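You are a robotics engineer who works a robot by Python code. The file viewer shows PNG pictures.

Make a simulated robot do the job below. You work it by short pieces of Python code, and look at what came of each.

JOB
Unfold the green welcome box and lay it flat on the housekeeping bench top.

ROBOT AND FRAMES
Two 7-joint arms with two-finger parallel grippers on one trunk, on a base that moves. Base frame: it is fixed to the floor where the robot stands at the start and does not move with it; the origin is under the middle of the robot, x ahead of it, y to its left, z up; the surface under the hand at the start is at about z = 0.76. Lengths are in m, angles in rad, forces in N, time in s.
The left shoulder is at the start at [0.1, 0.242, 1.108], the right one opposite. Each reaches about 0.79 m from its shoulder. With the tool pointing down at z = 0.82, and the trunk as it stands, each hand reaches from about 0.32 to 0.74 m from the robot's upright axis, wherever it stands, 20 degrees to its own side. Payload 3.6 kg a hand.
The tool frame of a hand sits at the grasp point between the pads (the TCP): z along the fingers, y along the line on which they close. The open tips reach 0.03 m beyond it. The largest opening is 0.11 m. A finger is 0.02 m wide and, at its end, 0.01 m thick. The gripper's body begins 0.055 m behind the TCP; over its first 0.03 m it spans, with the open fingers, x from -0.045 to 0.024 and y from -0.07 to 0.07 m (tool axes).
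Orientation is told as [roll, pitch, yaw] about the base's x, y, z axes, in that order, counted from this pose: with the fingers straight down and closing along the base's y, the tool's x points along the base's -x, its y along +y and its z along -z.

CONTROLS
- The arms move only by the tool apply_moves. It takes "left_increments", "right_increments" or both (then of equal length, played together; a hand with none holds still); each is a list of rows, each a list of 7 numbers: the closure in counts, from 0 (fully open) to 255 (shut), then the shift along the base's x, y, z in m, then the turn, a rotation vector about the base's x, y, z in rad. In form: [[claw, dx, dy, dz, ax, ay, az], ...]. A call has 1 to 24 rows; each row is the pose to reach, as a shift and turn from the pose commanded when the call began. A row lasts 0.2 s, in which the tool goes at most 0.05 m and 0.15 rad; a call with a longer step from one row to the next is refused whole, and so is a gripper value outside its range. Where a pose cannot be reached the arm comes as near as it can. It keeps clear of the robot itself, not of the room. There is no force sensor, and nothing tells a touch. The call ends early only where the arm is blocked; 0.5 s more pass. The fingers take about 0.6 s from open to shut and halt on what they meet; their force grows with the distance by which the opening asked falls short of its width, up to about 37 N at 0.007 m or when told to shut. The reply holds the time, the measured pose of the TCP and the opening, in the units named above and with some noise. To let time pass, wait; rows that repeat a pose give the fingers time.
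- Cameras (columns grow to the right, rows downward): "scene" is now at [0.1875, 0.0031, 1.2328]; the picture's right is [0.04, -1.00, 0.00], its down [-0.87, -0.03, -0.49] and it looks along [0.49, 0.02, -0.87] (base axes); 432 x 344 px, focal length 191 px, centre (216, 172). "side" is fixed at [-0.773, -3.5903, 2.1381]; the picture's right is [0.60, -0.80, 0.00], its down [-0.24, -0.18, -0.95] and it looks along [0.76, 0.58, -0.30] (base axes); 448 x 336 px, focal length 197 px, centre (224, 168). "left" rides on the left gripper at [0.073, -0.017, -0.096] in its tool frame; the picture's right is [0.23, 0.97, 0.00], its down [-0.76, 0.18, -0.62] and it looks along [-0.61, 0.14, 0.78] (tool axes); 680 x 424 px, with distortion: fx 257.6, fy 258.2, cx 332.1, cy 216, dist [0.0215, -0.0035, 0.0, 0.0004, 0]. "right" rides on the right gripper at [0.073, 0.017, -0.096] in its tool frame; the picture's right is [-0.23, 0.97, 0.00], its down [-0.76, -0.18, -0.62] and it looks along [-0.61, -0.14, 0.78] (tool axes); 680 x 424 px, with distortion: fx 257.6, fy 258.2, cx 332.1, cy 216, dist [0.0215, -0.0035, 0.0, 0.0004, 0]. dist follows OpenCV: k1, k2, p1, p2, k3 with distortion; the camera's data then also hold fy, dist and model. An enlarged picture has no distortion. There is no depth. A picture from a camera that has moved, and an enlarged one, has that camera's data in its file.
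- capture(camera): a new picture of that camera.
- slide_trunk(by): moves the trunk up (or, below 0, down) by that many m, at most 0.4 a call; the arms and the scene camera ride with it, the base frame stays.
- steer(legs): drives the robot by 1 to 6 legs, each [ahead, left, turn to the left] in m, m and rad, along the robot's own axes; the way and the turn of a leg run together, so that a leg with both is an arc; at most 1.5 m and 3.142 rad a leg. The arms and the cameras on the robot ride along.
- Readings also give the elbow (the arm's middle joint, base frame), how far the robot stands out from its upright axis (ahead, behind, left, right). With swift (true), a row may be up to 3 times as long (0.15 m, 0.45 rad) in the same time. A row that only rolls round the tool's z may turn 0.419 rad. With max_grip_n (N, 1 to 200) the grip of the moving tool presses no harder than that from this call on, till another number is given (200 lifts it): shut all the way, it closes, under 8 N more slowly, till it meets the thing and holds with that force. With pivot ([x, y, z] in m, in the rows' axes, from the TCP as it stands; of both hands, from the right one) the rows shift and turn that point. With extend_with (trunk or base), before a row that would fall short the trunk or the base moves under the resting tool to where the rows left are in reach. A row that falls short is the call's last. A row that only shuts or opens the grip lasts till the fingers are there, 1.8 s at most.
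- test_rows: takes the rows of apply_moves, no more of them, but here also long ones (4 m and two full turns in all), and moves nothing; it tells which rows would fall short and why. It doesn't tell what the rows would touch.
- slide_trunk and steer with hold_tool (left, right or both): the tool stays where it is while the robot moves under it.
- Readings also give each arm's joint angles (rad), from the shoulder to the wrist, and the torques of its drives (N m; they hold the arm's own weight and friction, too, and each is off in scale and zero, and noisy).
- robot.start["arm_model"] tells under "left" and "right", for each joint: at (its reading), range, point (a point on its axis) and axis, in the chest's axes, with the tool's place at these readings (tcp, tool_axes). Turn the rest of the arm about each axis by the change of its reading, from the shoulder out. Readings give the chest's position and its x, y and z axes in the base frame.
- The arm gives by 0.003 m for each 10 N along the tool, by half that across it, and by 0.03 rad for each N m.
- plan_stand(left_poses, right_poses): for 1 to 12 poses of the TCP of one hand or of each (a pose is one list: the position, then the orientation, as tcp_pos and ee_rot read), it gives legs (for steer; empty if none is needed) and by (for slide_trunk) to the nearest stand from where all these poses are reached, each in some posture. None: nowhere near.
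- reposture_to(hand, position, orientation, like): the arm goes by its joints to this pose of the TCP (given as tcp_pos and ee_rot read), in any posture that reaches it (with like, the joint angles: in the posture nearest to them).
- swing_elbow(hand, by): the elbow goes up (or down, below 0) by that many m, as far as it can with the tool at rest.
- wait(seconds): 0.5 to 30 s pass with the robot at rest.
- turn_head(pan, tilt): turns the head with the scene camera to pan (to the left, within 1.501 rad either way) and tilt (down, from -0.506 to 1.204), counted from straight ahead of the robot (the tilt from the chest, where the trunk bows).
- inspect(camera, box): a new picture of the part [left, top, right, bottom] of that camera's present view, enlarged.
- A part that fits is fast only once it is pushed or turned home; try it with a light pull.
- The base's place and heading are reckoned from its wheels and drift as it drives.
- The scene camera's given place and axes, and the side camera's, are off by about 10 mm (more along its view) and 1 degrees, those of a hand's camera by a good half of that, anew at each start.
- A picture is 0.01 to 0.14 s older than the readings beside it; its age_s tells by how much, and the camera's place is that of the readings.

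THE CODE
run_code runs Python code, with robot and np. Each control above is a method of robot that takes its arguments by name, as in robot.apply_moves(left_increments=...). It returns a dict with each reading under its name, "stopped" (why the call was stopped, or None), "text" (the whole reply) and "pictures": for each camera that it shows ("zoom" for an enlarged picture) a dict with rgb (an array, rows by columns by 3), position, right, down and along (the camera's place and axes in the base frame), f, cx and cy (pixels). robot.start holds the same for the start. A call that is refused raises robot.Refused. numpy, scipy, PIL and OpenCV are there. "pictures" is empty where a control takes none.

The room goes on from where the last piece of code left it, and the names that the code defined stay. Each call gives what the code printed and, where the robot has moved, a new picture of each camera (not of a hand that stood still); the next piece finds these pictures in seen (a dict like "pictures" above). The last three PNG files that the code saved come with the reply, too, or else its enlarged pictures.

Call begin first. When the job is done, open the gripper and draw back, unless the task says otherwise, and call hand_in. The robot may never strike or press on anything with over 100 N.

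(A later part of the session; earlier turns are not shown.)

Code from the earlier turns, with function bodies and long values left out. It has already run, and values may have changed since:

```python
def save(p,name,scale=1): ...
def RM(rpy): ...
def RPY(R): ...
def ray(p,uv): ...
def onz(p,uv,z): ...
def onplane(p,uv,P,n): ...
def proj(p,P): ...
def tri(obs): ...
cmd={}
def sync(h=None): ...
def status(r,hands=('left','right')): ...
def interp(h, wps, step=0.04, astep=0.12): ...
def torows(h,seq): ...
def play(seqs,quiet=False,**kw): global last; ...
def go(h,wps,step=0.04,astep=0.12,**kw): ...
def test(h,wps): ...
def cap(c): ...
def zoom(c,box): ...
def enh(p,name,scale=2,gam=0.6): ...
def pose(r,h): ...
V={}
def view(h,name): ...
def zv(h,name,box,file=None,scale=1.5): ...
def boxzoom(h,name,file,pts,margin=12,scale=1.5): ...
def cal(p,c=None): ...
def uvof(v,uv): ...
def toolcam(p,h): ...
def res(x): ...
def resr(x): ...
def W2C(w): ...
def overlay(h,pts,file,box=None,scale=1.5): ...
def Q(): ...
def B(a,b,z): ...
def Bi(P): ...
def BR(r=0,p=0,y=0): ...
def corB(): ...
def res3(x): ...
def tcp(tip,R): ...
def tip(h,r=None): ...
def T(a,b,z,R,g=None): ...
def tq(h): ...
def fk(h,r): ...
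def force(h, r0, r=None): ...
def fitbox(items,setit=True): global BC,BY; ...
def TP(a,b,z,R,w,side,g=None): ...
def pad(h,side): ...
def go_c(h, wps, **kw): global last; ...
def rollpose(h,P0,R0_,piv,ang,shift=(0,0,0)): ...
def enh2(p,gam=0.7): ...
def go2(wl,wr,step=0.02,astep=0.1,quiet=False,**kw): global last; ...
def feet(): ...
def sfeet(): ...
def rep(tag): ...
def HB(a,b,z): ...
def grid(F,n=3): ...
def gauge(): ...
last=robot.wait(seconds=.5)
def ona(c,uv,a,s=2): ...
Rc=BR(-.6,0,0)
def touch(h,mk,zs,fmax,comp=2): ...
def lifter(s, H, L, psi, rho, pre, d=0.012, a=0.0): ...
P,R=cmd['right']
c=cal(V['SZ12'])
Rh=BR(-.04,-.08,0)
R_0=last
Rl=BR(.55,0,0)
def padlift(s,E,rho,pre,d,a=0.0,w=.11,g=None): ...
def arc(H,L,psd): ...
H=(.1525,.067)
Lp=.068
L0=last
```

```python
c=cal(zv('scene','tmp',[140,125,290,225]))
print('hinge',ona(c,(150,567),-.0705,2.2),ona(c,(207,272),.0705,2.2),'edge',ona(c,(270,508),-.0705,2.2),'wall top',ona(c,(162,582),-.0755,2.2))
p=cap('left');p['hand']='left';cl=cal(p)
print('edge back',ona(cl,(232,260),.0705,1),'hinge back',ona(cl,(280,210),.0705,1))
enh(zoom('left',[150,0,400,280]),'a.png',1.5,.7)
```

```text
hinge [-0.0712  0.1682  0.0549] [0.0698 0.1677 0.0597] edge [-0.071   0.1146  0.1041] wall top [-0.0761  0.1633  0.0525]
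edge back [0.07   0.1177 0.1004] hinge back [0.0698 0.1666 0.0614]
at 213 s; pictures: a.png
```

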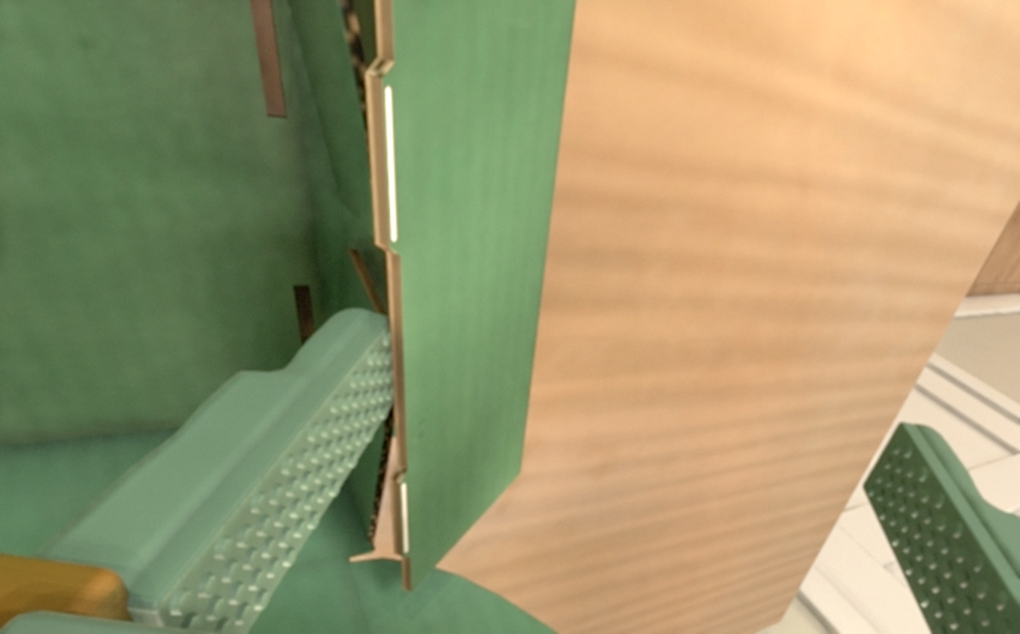

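```python
def PL(s,b,z,rho,a=0.0,g=None): return TP(a,s*b,z,BR(s*rho,0,0),.11,-s,g)
path=[(.132,.088,.5),(.148,.078,.4),(.168,.064,.3),(.19,.05,.2)]
go_c('left',[PL(1,*q) for q in path],step=.008);print(pad('left',-1),force('right',R_0))
enh(zoom('scene',[100,125,290,235]),'a.png',2.2,0.8)
path=[(.208,.043,.15),(.222,.034,.12),(.232,.022,.1),(.237,.011,.1)]
go_c('left',[PL(1,*q) for q in path],step=.006);print(pad('left',-1),force('right',R_0))
enh(zoom('scene',[100,125,290,235]),'b.png',2.2,0.8)
```

```text
[-0.0006  0.1908  0.0501] [ 0.2 -0.4 -7.2]
[0.0002 0.2373 0.0109] [ 0.4 -0.2 -7.2]
at 220 s; pictures: scene, left, side, a.png, b.png
```

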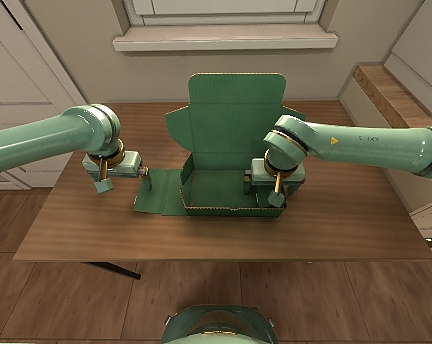

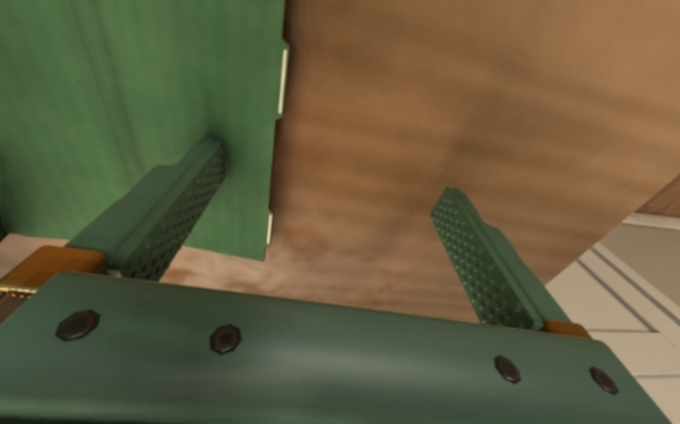

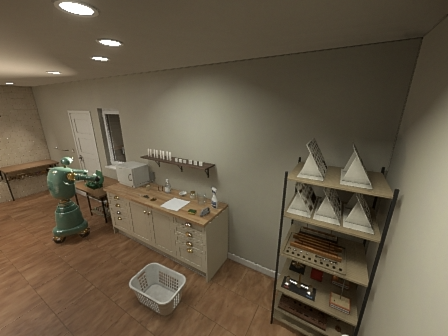

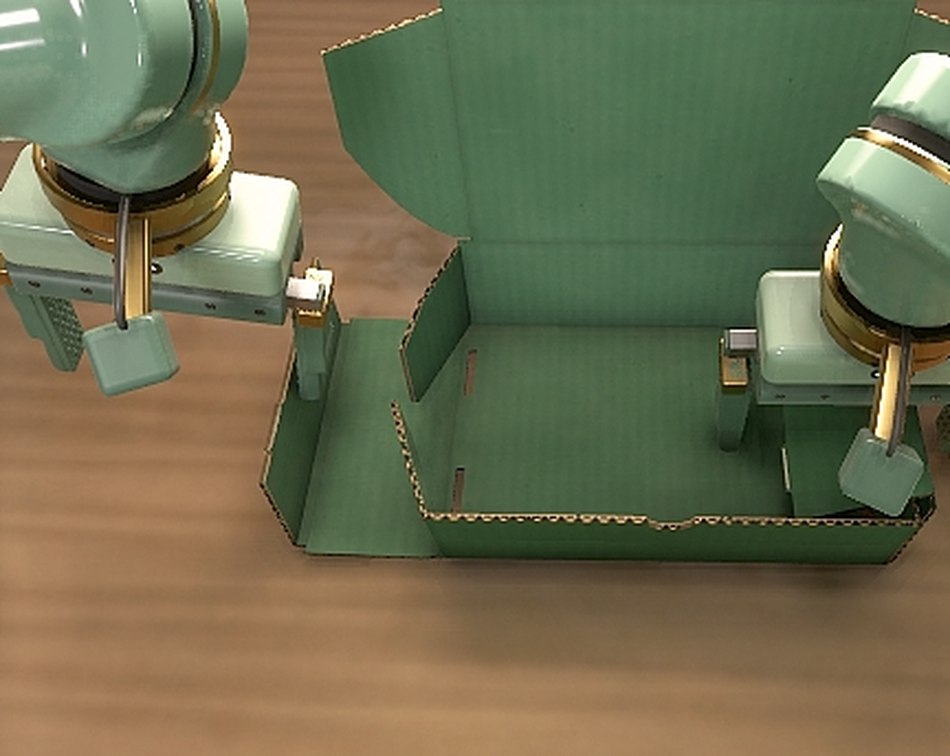

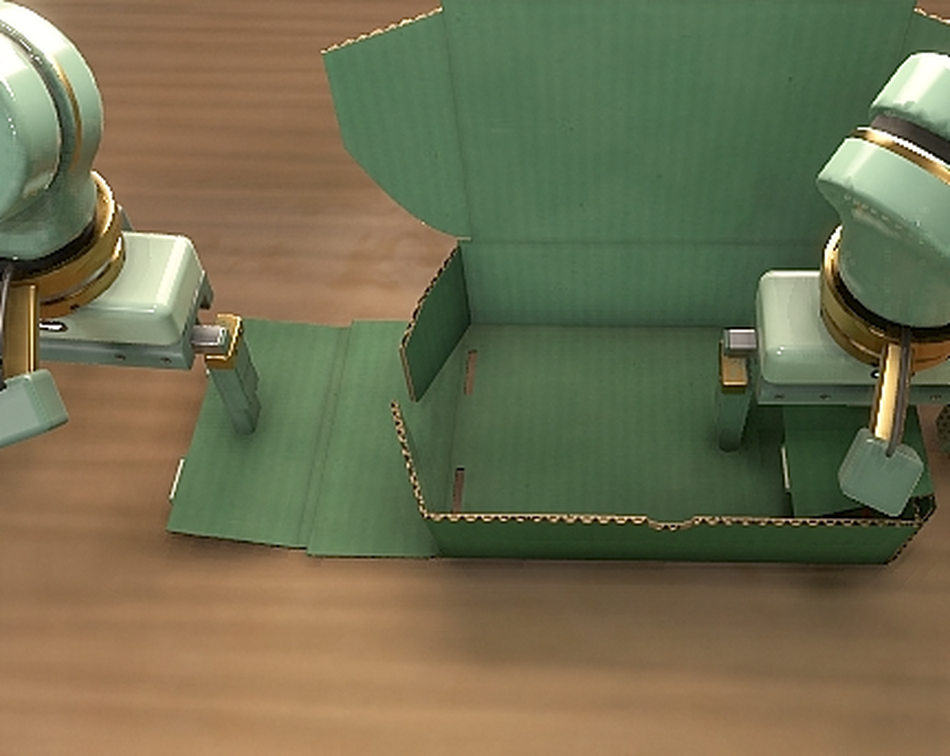

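```python
L0=last
go_c('left',[PL(1,.238,-.001,.06)],step=.004);print(pad('left',-1),force('left',L0))
last=robot.wait(seconds=3)
go_c('left',[PL(1,.236,.06,.06)],step=.015)
last=robot.wait(seconds=2)
enh(zv('scene','SZ13',[120,160,220,230]),'b.png',2.2,0.8)
```

```text
[0.0003 0.2387 0.0016] [-2.   0.8 -4.9]
at 228 s; pictures: scene, left, side, b.png
```

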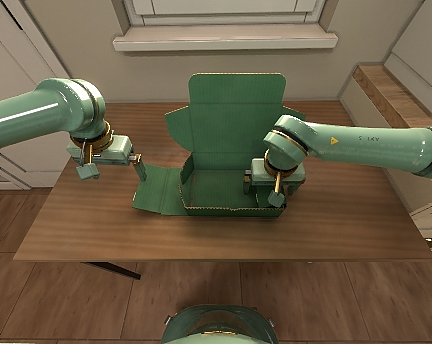

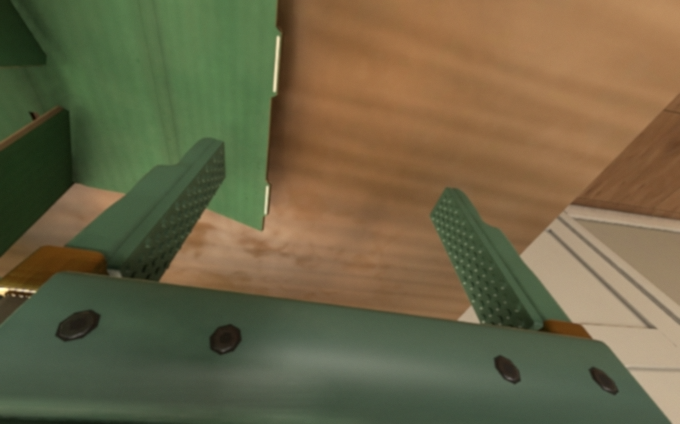

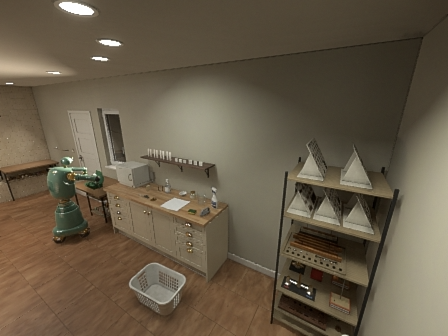

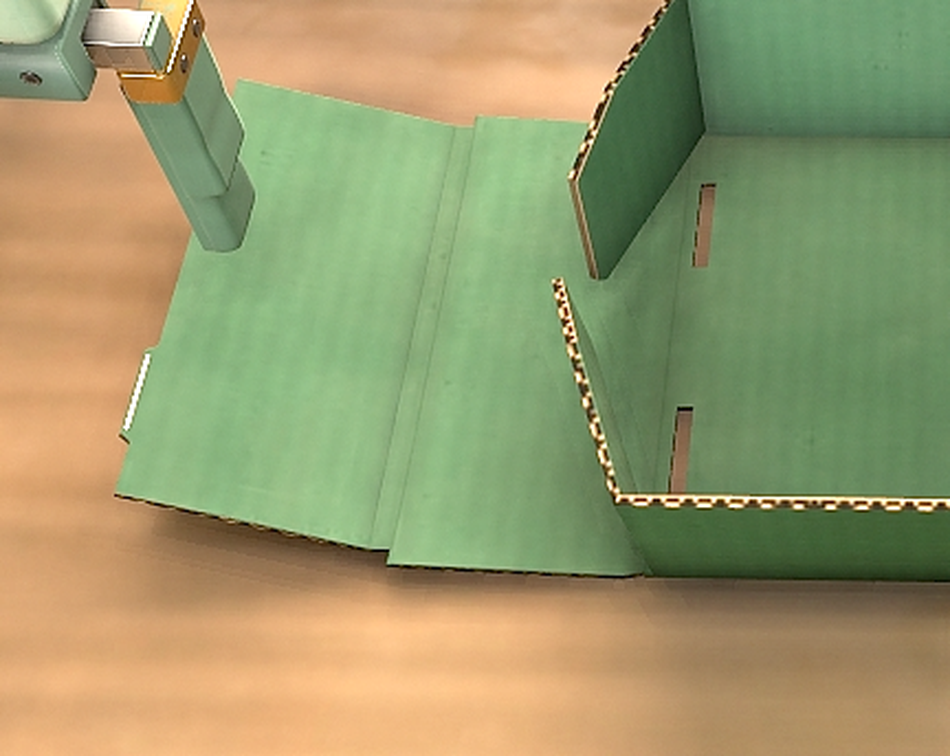

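```python
c=cal(V['SZ13'])
for n,uv,a in [('edge f',(115,494),-.0705),('edge b',(238,80),.0705),('hinge f',(370,548),-.0705),('hinge b',(455,127),.0705),('wall f',(387,564),-.0755),('wall b',(475,117),.0755),('base',(643,574),-.0755)]: print(n,ona(c,uv,a,2.2))
p=cap('left');p['hand']='left';cl=cal(p)
P,e=tri([(c,np.array((238,80))/2.2),(cl,(262,230))]);print(Bi(P),e)
```

```text
edge f [-0.0715  0.2512  0.0379]
edge b [0.0695 0.2545 0.0325]
hinge f [-0.0713  0.1923  0.005 ]
hinge b [0.0697 0.1921 0.0091]
wall f [-0.0762  0.1863  0.0061]
wall b [0.0748 0.1868 0.0078]
base [-0.076   0.1164  0.0022]
[0.0678 0.2533 0.0351] [0.0002, 0.0002]
at 228 s; pictures: none, as the robot has not moved
```

```python
go_c('left',[PL(1,.232,.02,.06),PL(1,.232,-.001,.06)],step=.008)
last=robot.wait(seconds=25)
go_c('left',[PL(1,.23,.06,.06)],step=.015)
last=robot.wait(seconds=1)
a=zoom('scene',[120,160,220,230])
go_c('left',[PL(1,.205,.03,.06),PL(1,.205,.006,.06),PL(1,.205,-.005,.06)],step=.008);print(force('left',L0))
last=robot.wait(seconds=3)
go_c('left',[PL(1,.205,.06,.06)],step=.015)
last=robot.wait(seconds=1)
b=zoom('scene',[120,160,220,230])
save(np.hstack([enh2(V['SZ13'])[:,:260],enh2(a)[:,:260],enh2(b)[:,:260]]),'a.png',2)
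```

```text
[  1.8   0.2 -13.9]
at 265 s; pictures: scene, left, side, a.png
```

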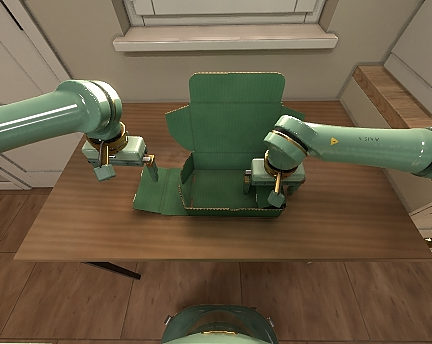

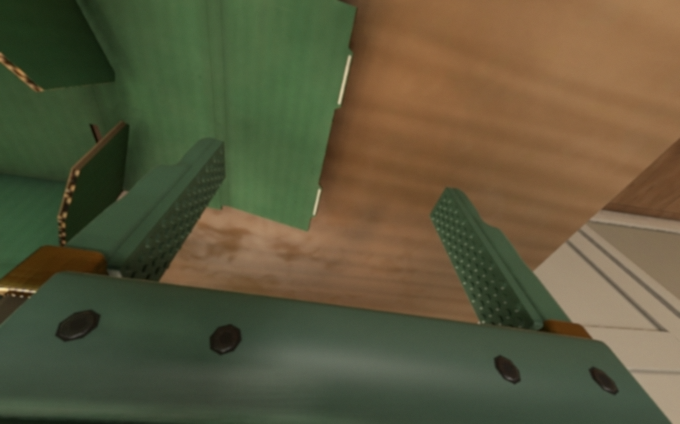

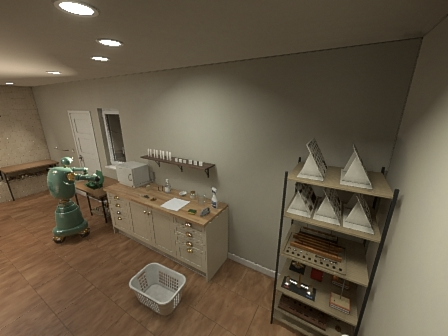

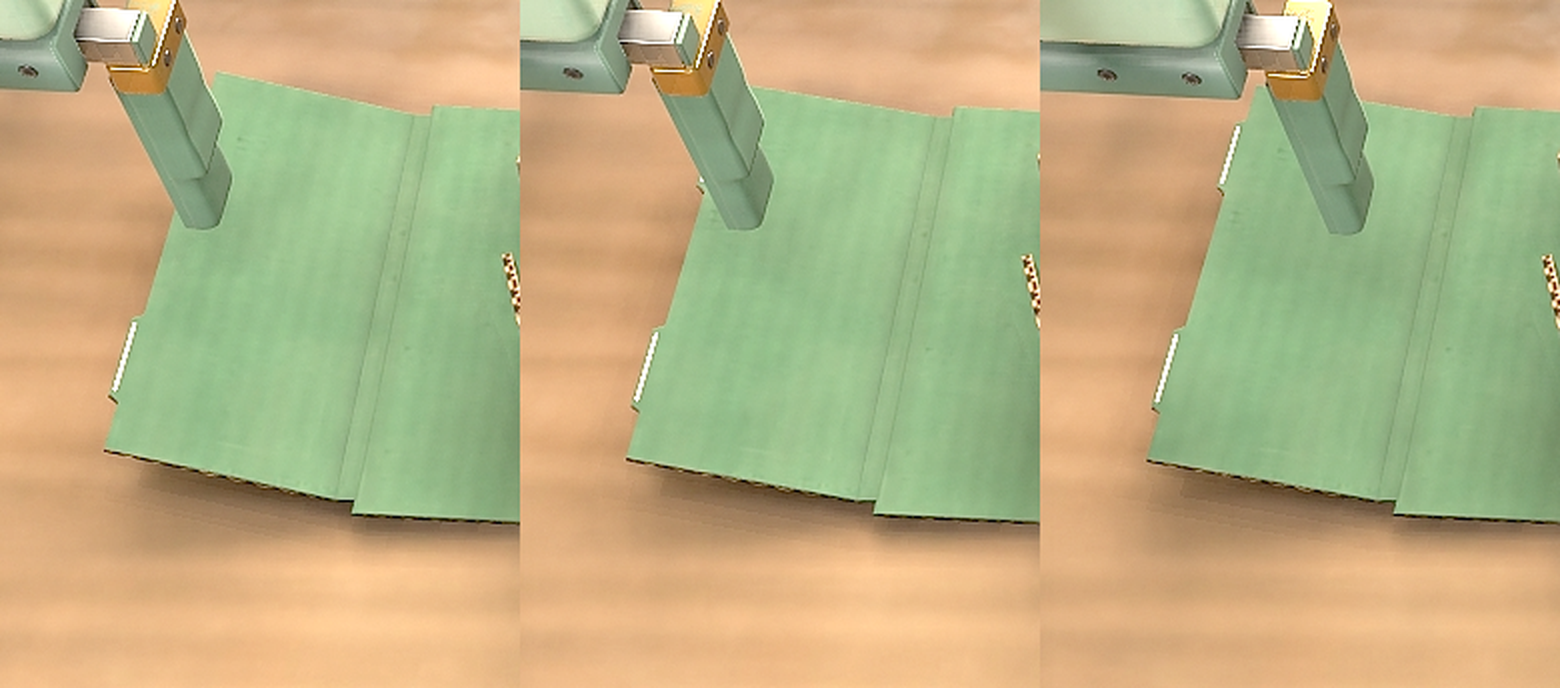

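```python
go('right',[TP(0.0,-.043,.02,Rh,.11,1),TP(0.0,-.043,.13,Rh,.11,1)],step=0.03,quiet=True)
Rlh=BR(.0,-.08,0)
go('left',[TP(0.0,.2,.11,Rlh,.11,-1),TP(0.0,.088,.11,Rlh,.11,-1),TP(0.0,.088,.012,Rlh,.11,-1)],step=0.03,quiet=True)
sync();go('left',[TP(0.0,.088,.007,Rlh,.11,-1)],quiet=True);L0=last
go_c('left',[TP(0.0,.088,-.002,Rlh,.11,-1)]);print(force('left',L0),pad('left',-1))
E0=(.0665,.034)
t=test('right',[padlift(-1,E0,.68,-.01,-.09),padlift(-1,E0,.68,-.008,.022),PL(-1,.12,.09,.55),PL(-1,.238,.0,.06)])
if 'every' in t['text']:
    go('right',[padlift(-1,E0,.68,-.009,-.10),padlift(-1,E0,.68,-.008,.0)],step=.03)
enh(zv('scene','SZ14',[160,135,310,225]),'c.png',2.2,0.8)
```

```text
[ 1.7 -1.8 -7.5] [0.0012 0.0877 0.0027]
every row is in reach
t=273.7 stopped=None
 right pos [0.4423 0.1246 0.8518] rpy [-0.684 -0.001  0.081] w 0.1097 err [-0.0006 -0.0016  0.0041]
at 274 s; pictures: scene, right, left, side, c.png
```

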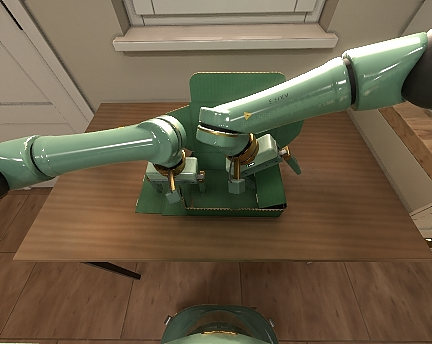

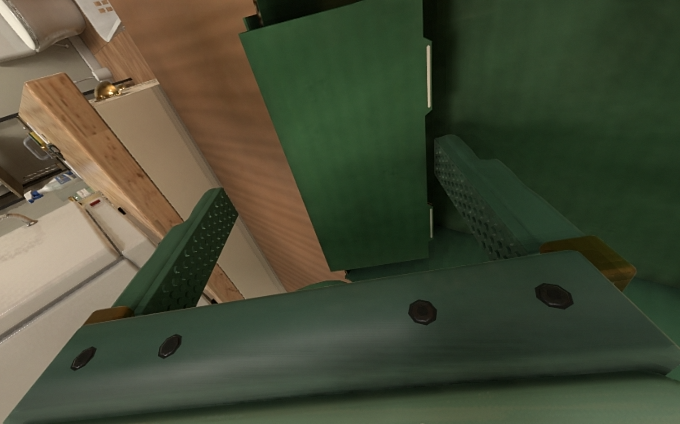

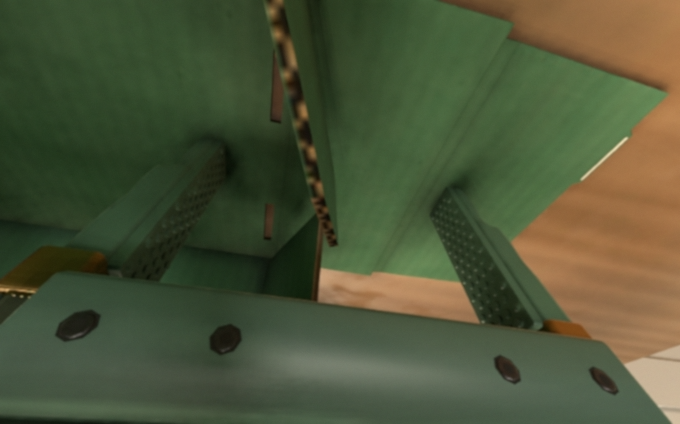

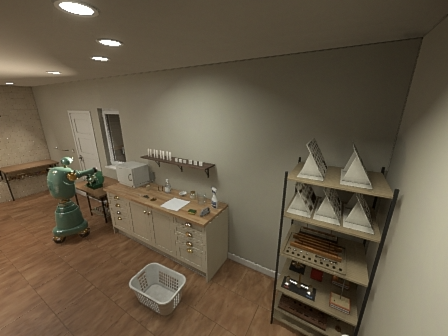

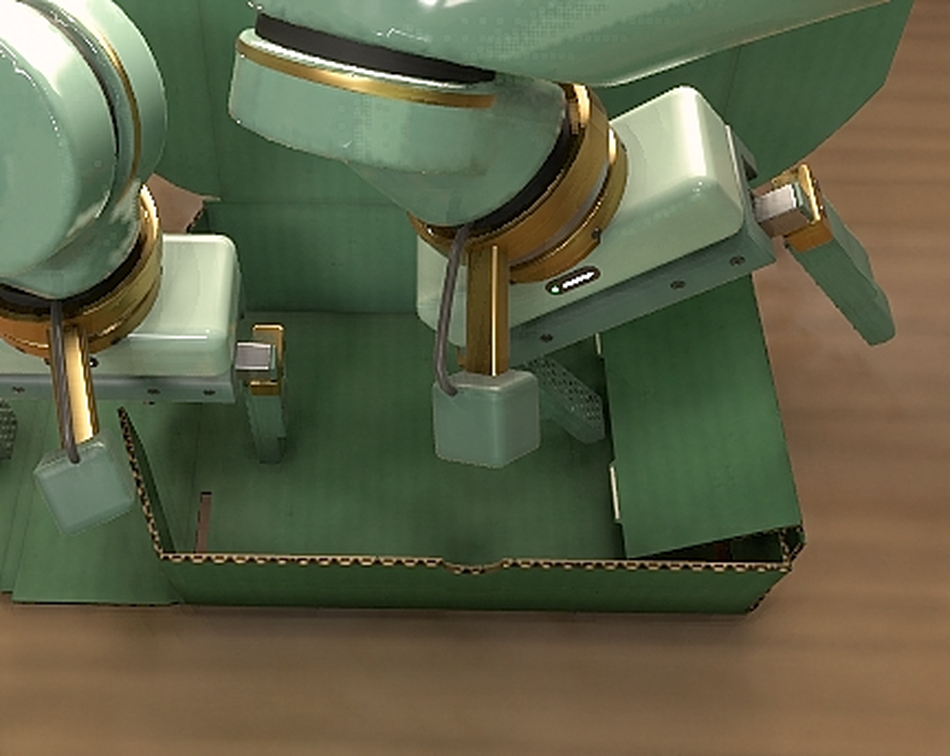

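```python
sync('right')
go('right',[padlift(-1,E0,.68,-.007,.021)],step=.01,quiet=True);R_0=last;print(pad('right',1))
for E,rho,d in [((.0665,.035),.68,.022),((.064,.043),.68,.023),((.062,.052),.68,.024),((.063,.063),.66,.025),((.070,.076),.62,.026),((.083,.088),.58,.026),((.098,.102),.55,.025)]:
    ok=go_c('right',[padlift(-1,E,rho,.002,d)],step=.006);f=force('right',R_0)
    print(E,pad('right',1),f,force('left',L0))
    if not ok or np.linalg.norm(f)>8: break
enh(zv('scene','SZ15',[190,135,330,225]),'c.png',2.2,0.8)
```

```text
[ 0.0004 -0.0734  0.0136]
(0.0665, 0.035) [ 0.0007 -0.0787  0.0178] [-0.2 -3.4  3.8] [ 1.2  0.8 -6.9]
(0.064, 0.043) [-0.0002 -0.078   0.0255] [-1.5 -1.9  3.3] [ 1.2  1.8 -7.8]
(0.062, 0.052) [ 0.0001 -0.0754  0.034 ] [-0.7 -4.8  3.9] [ 0.4  2.9 -7.2]
(0.063, 0.063) [-0.0011 -0.0777  0.0423] [-0.3 -1.3  1.4] [ 0.1  2.3 -6.1]
(0.07, 0.076) [-0.0002 -0.0855  0.0553] [-0.3  0.3  0.8] [ 0.7  1.5 -6.5]
(0.083, 0.088) [-0.0001 -0.0969  0.0658] [ 0.2 -0.   1.1] [-0.1  2.2 -5.8]
(0.098, 0.102) [-0.     -0.111   0.0809] [-0.4 -0.3  1.6] [ 0.2  2.  -6. ]
at 281 s; pictures: scene, right, side, c.png
```

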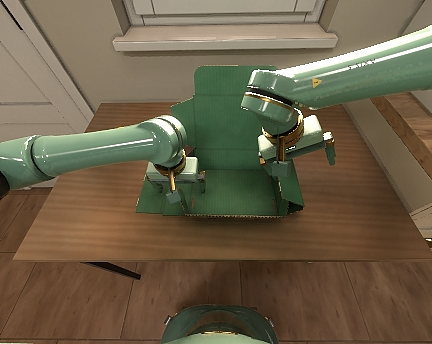

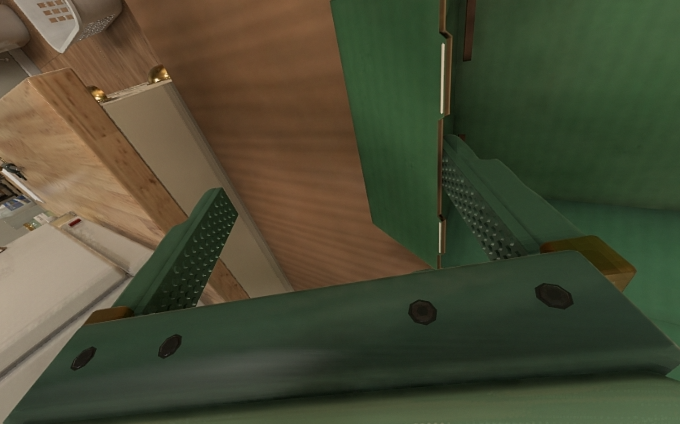

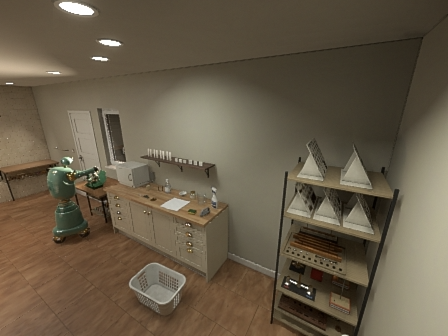

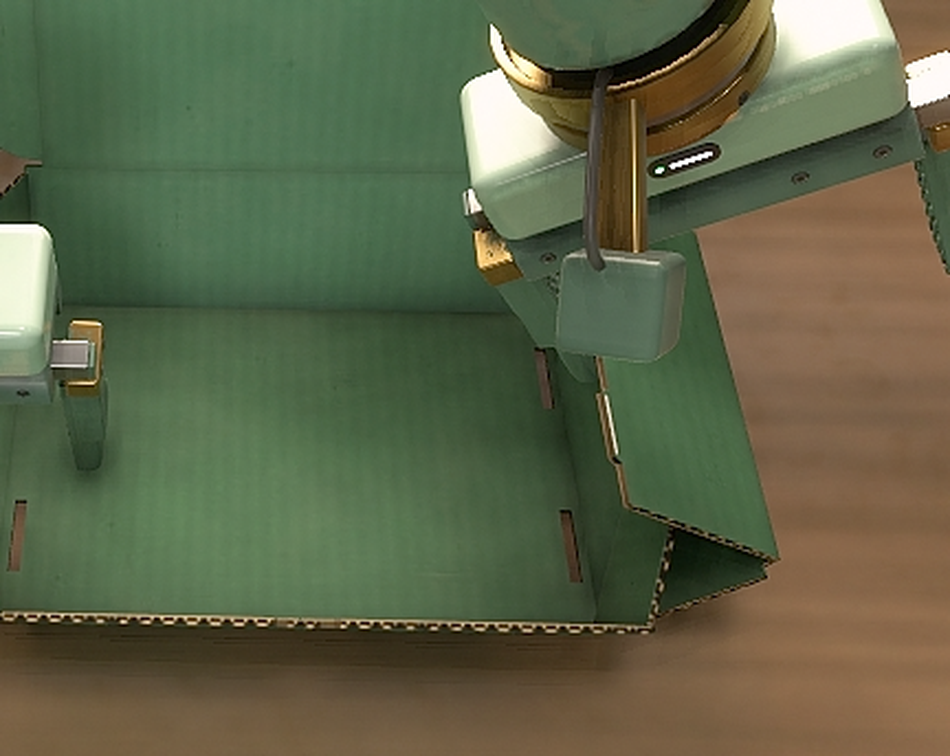

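```python
path=[(.13,.078,.5),(.15,.072,.4),(.17,.062,.3),(.193,.05,.2),(.211,.043,.15),(.225,.034,.12),(.235,.022,.1),(.24,.011,.1)]
go_c('right',[PL(-1,*q,a=-.003) for q in path[:4]],step=.008);print(pad('right',1),force('left',L0))
go_c('right',[PL(-1,*q,a=-.003) for q in path[4:]],step=.006);print(pad('right',1),force('left',L0))
R_0=last
go_c('right',[PL(-1,.241,-.001,.06,a=-.003)],step=.004);print(pad('right',1),force('right',R_0))
last=robot.wait(seconds=20)
enh(zv('scene','SZ16',[120,120,340,250]),'c.png',2.5,0.8)
```

```text
[-0.0031 -0.1907  0.0484] [-0.4  2.3 -5.3]
[-0.0023 -0.2382  0.0103] [ 0.4  1.2 -6.1]
[-0.0023 -0.2403  0.0026] [-1.1 -1.  -8.6]
at 309 s; pictures: scene, right, side, c.png
```

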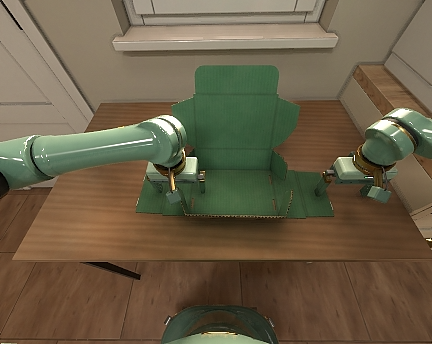

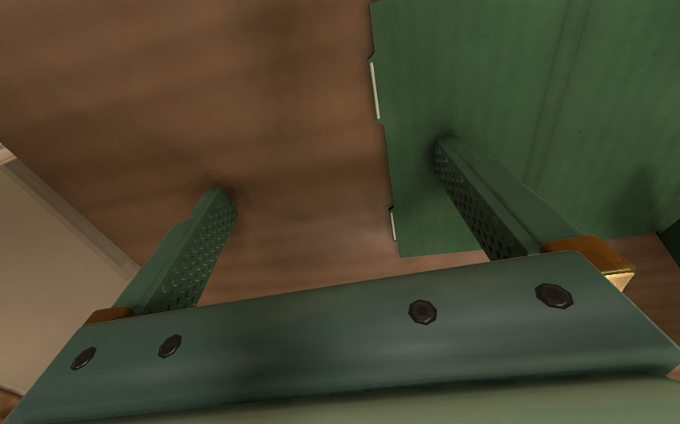

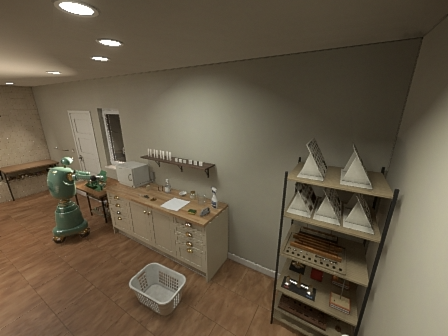

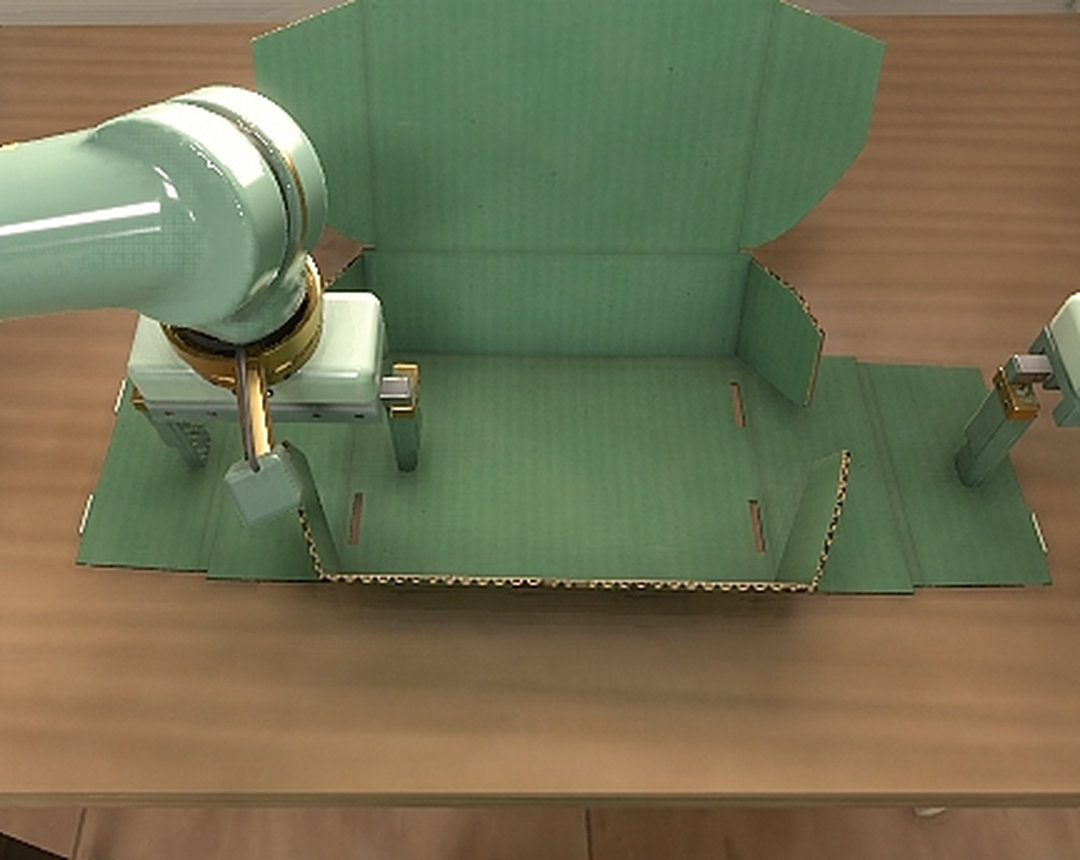

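```python
go_c('right',[PL(-1,.238,.12,.06,a=-.003)],step=.03);sync('right')
fitbox([('SZ16',2.5,[((-.0755,-.186,.003),(914,593)),((.0755,-.186,.003),(855,357)),((-.0755,.186,.003),(206,578))])])
c=cal(V['SZ16'])
def onb(c,uv,b,s): return Bi(onplane(c,np.array(uv)/s,B(0,b,0),Q()[:,1]))
def onrad(c,uv,s,a0,r):
    # point of the ray at distance r from the line a=a0,z=0.002
    o,d=ray(c,np.array(uv)/s);o=Bi(o);d=Q().T@d
    ts=np.linspace(.2,.9,7001);P=o+ts[:,None]*d;e=np.hypot(P[:,0]-a0,P[:,2]-.002)-r
    return [P[i] for i in np.where(e[:-1]*e[1:]<0)[0]]
print('front top',onrad(c,(322,577),2.5,-.074,.068),onrad(c,(815,590),2.5,-.074,.068))
print('back top',onrad(c,(752,251),2.5,.074,.070),onrad(c,(363,248),2.5,.074,.070))
go('right',[T(-.0,-.17,.16,BR(),0)])
p=view('right','RV1');save(p,'a.png',1.5)
enh(zv('scene','SZ17',[150,55,340,235]),'c.png',2.5,0.8)
```

```text
box [0.4354 0.2063 0.0816] [-0.  -0.  -0.3  0.2  0.2 -0. ]
front top [array([-0.0991,  0.1128,  0.0653]), array([-0.0477,  0.1368, -0.0606])] [array([-0.1001, -0.1127,  0.0649]), array([-0.049 , -0.158 , -0.0612])]
back top [array([ 0.1076, -0.1144,  0.0634]), array([ 0.1382, -0.1266,  0.0298])] [array([0.1049, 0.113 , 0.0648]), array([0.1395, 0.1203, 0.0267])]
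t=311.8 stopped=None
 right pos [0.4467 0.0391 0.9515] rpy [-0.001  0.003  0.079] w 0.1095 err [-0.0025  0.0023  0.0005]
at 312 s; pictures: scene, right, side, a.png, c.png
```

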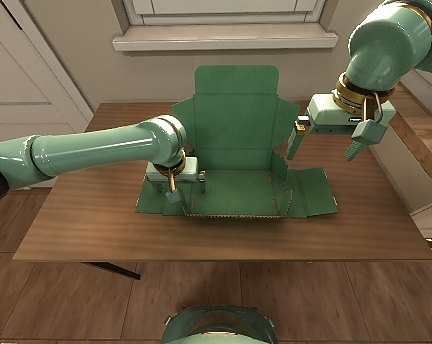

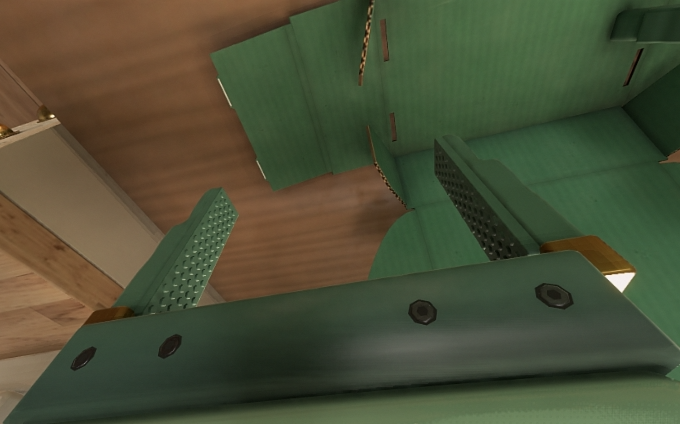

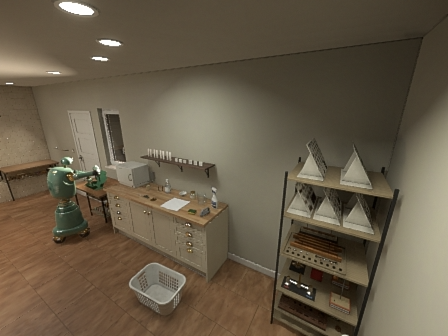

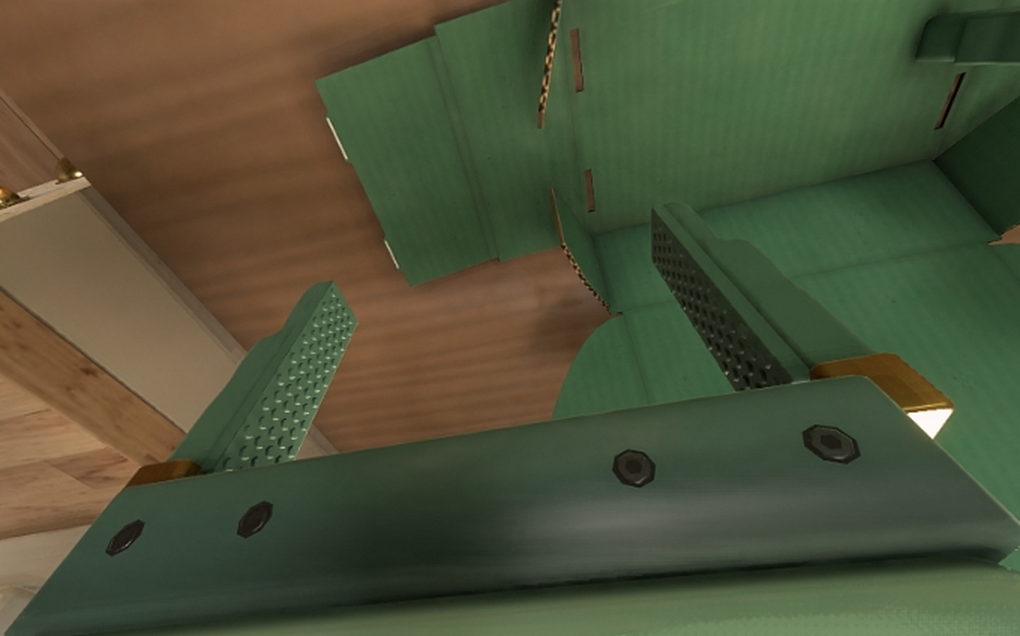

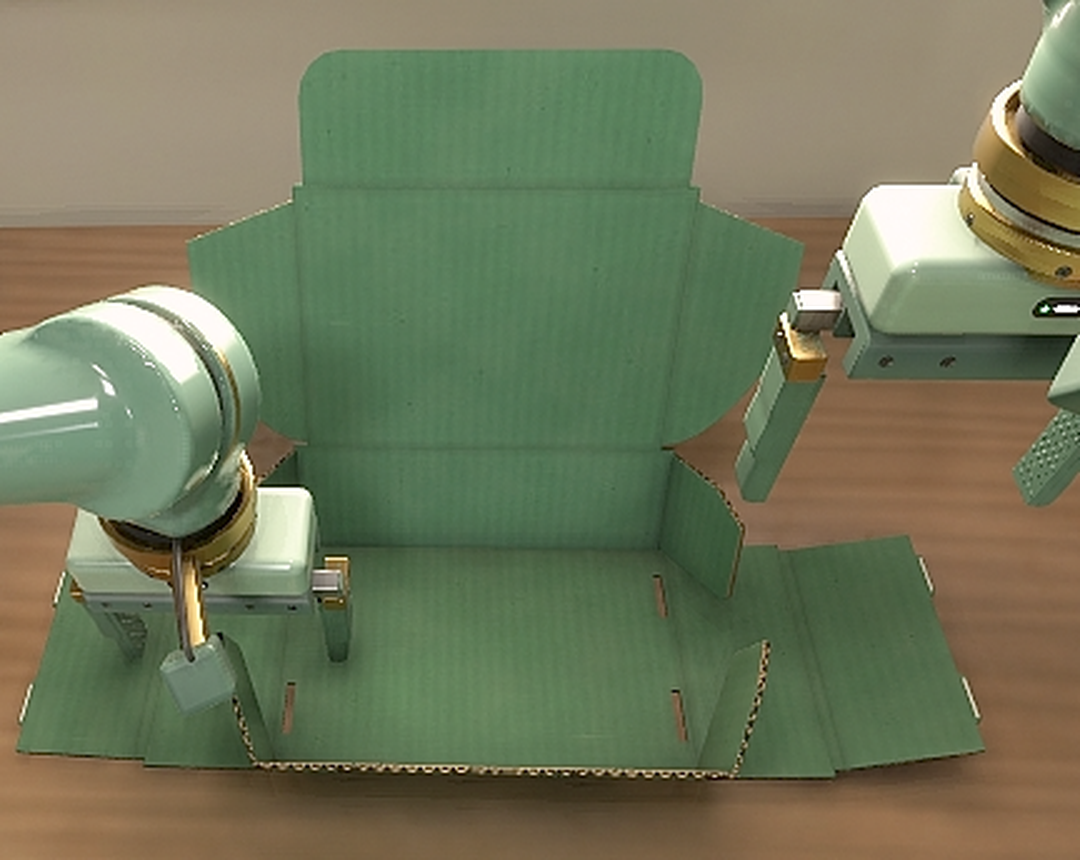

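```python
def earpt(f,s,lam,gam,h,r):
    lam,gam=np.radians([lam,gam])
    w=np.array([f*np.sin(lam),0,np.cos(lam)]);m=np.array([-f*np.cos(lam),0,np.sin(lam)]);bb=np.array([0,s,0.])
    return np.array([f*.074,s*.113,.002])+h*w+r*(bb*np.cos(gam)+m*np.sin(gam)), -bb*np.sin(gam)+m*np.cos(gam)
def earpose(f,s,lam,gam,R,off=0,h=.04,r=.045):
    P,n=earpt(f,s,lam,gam,h,r);Rb=Q().T@R
    sup=.0095*abs(n@Rb[:,0])+.0095*abs(n@Rb[:,1])
    return T(*(P+(sup+.0013+off)*n),R)
def ear(hand,f,s,lam,R,gend=-15,g0=78,fmax=4):
    global last
    p0=earpose(f,s,lam,g0,R,.008)
    go(hand,[(p0[0]+[0,0,.085],R,255),p0],step=.03,quiet=True);sync(hand)
    go_c(hand,[earpose(f,s,lam,g,R) for g in np.arange(g0-8,9,-10)],step=.009)
    r0=last
    for g in np.arange(3,gend-.1,-3):
        go_c(hand,[earpose(f,s,lam,g,R)]);ff=force(hand,r0);print(g,np.round(Bi(tip(hand)),4),ff)
        if np.linalg.norm(ff)>fmax: break
    last=robot.wait(seconds=2)
    p1=earpose(f,s,lam,20,R,.0)
    go_c(hand,[p1,(p1[0]+[0,0,.09],R)],step=.02)
ear('right',-1,-1,23,BR())
p=view('right','RV2')
enh(zv('scene','SZ18',[240,150,350,240]),'c.png',2.2,0.8)
```

```text
3.0 [-0.0782 -0.1567  0.0458] [ 0.   0.7 -2.4]
0.0 [-0.0805 -0.1575  0.0444] [ 0.  -0.2 -1.4]
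-3.0 [-0.0826 -0.1588  0.0437] [-0.2  0.7 -2.6]
-6.0 [-0.083  -0.1596  0.0433] [-0.1  0.5 -2.3]
-9.0 [-0.0855 -0.1586  0.0415] [-0.2  0.8 -2. ]
-12.0 [-0.0882 -0.1584  0.0412] [-0.   1.  -2.7]
-15.0 [-0.0889 -0.1606  0.0405] [-0.   0.4 -2.6]
at 324 s; pictures: scene, right, side, c.png
```

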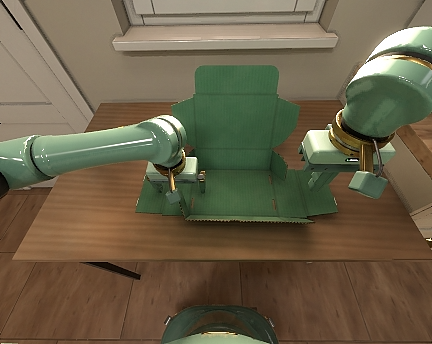

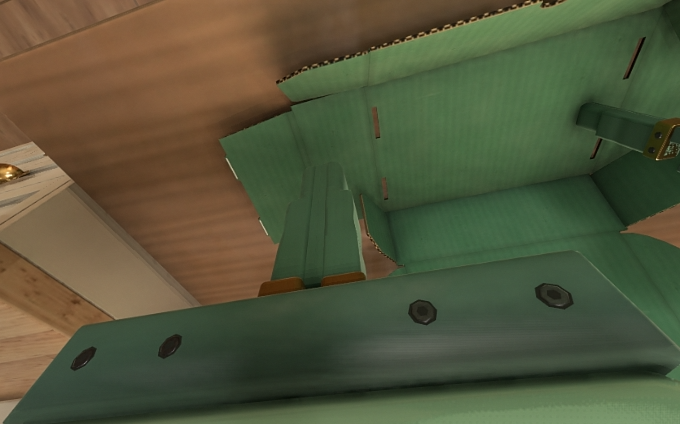

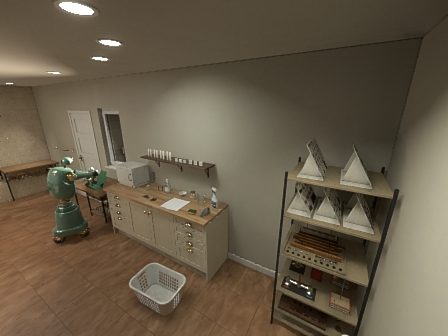

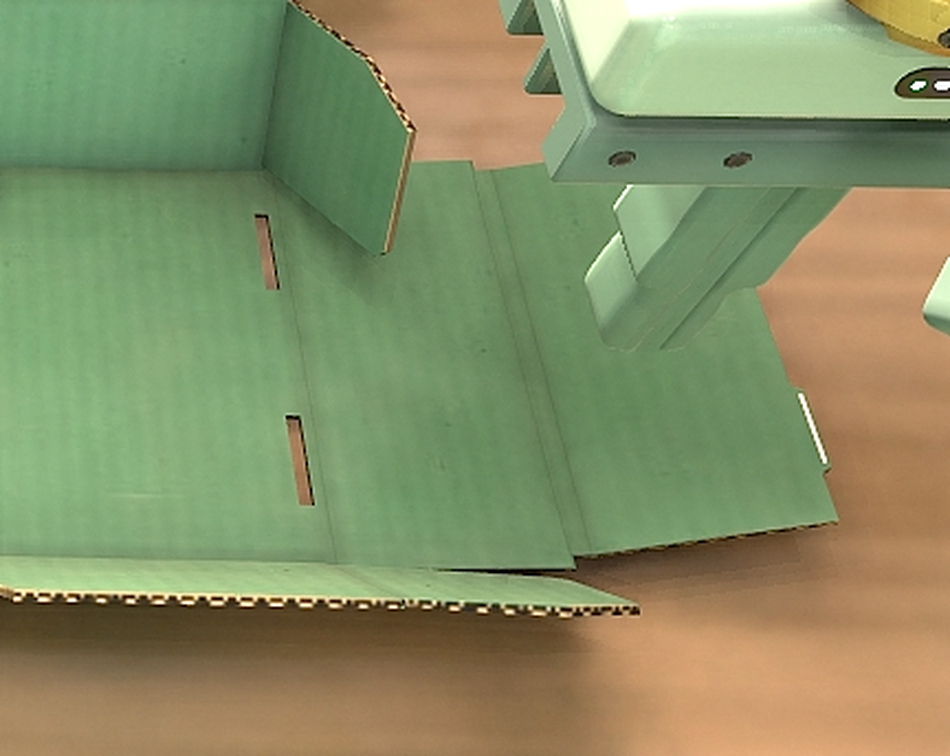

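```python
c=cal(V['SZ18']);cr=cal(V['RV2'])
def tb(*obs):
    P,e=tri(obs);return Bi(P),e
Pt=tb((c,np.array((639,610))/2.2),(cr,(277,82)));Pw=tb((c,np.array((403,603))/2.2),(cr,(368,50)));print(Pt,Pw)
def lean(P,f): return np.degrees(np.arctan2(f*P[0]-.074,P[2]-.002))
print(lean(Pt[0],-1),lean(Pw[0],-1))
ear('right',1,-1,29,BR(0,-.3,0),gend=-15,fmax=4.5)
p=view('right','RV3')
enh(zv('scene','SZ19',[230,110,340,200]),'c.png',2.2,0.8)
```

```text
(array([-0.1025, -0.1815,  0.0466]), [0.0006, 0.0006]) (array([-0.1075, -0.1134,  0.0601]), [0.0, 0.0])
32.60034751398986 30.00153264332785
3.0 [ 0.0825 -0.1574  0.0432] [-0.1  0.8 -0.8]
0.0 [ 0.0864 -0.1576  0.0406] [ 0.2  1.  -2. ]
-3.0 [ 0.0865 -0.1584  0.0413] [ 0.4  1.3 -1.6]
-6.0 [ 0.0867 -0.159   0.0405] [ 0.8  0.5 -2.5]
-9.0 [ 0.0895 -0.1596  0.0379] [ 0.4  1.1 -1.5]
-12.0 [ 0.091  -0.16    0.0381] [ 0.7  0.6 -1.1]
-15.0 [ 0.094  -0.1612  0.0363] [ 0.2  1.1 -1.4]
at 336 s; pictures: scene, right, side, c.png
```

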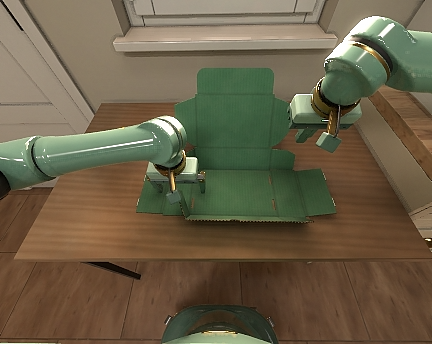

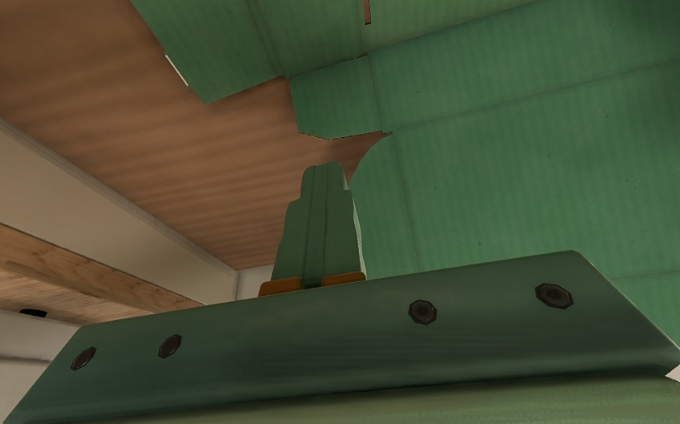

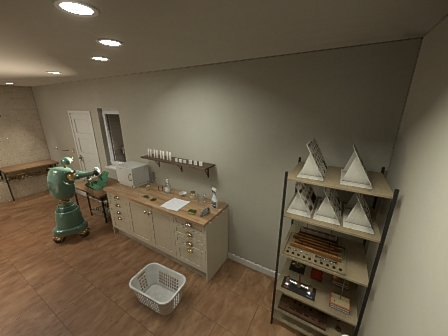

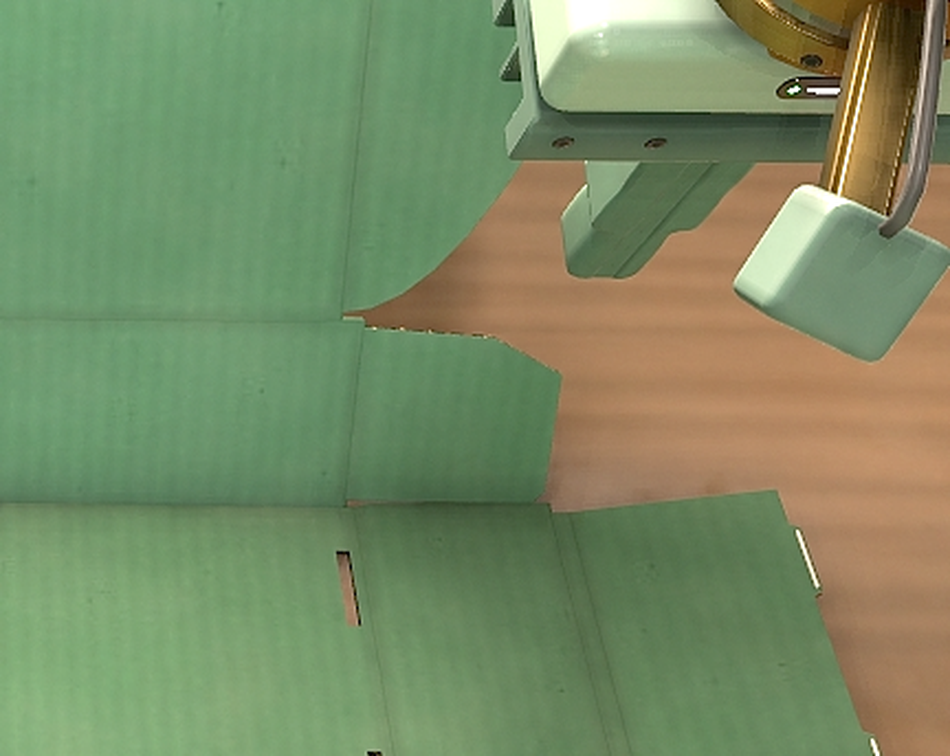

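```python
c=cal(V['SZ19']);cr=cal(V['RV3'])
Pt=tb((c,np.array((561,376))/2.2),(cr,(298,132)));Pw=tb((c,np.array((363,319))/2.2),(cr,(382,131)));print(Pt,Pw)
lb=lean(Pw[0],1);print(lean(Pt[0],1),lb)
Rrh=BR(0,-.08,0)
go('right',[T(0.0,-.16,.13,Rrh,0),TP(0.0,-.095,.12,Rrh,.11,1),TP(0.0,-.095,.03,Rrh,.11,1)],step=.03,quiet=True);sync('right')
go('right',[TP(0.0,-.095,.012,Rrh,.11,1)],step=.008,quiet=True);R_0=last
go_c('right',[TP(0.0,-.095,-.002,Rrh,.11,1)]);print(force('right',R_0),pad('right',1))
go_c('left',[TP(0.0,.088,.02,Rlh,.11,-1),TP(0.0,.088,.13,Rlh,.11,-1)],step=.02);sync('left')
enh(zv('scene','SZ20',[120,130,260,240]),'c.png',2.2,0.8)
```

```text
(array([ 0.1038, -0.1832,  0.0439]), [0.0004, 0.0004]) (array([ 0.113 , -0.1124,  0.0598]), [0.0011, 0.0011])
35.42152635732127 33.98946816361449
[  0.6   5.3 -13.1] [ 0.0003 -0.095   0.003 ]
at 342 s; pictures: scene, right, left, side, c.png
```

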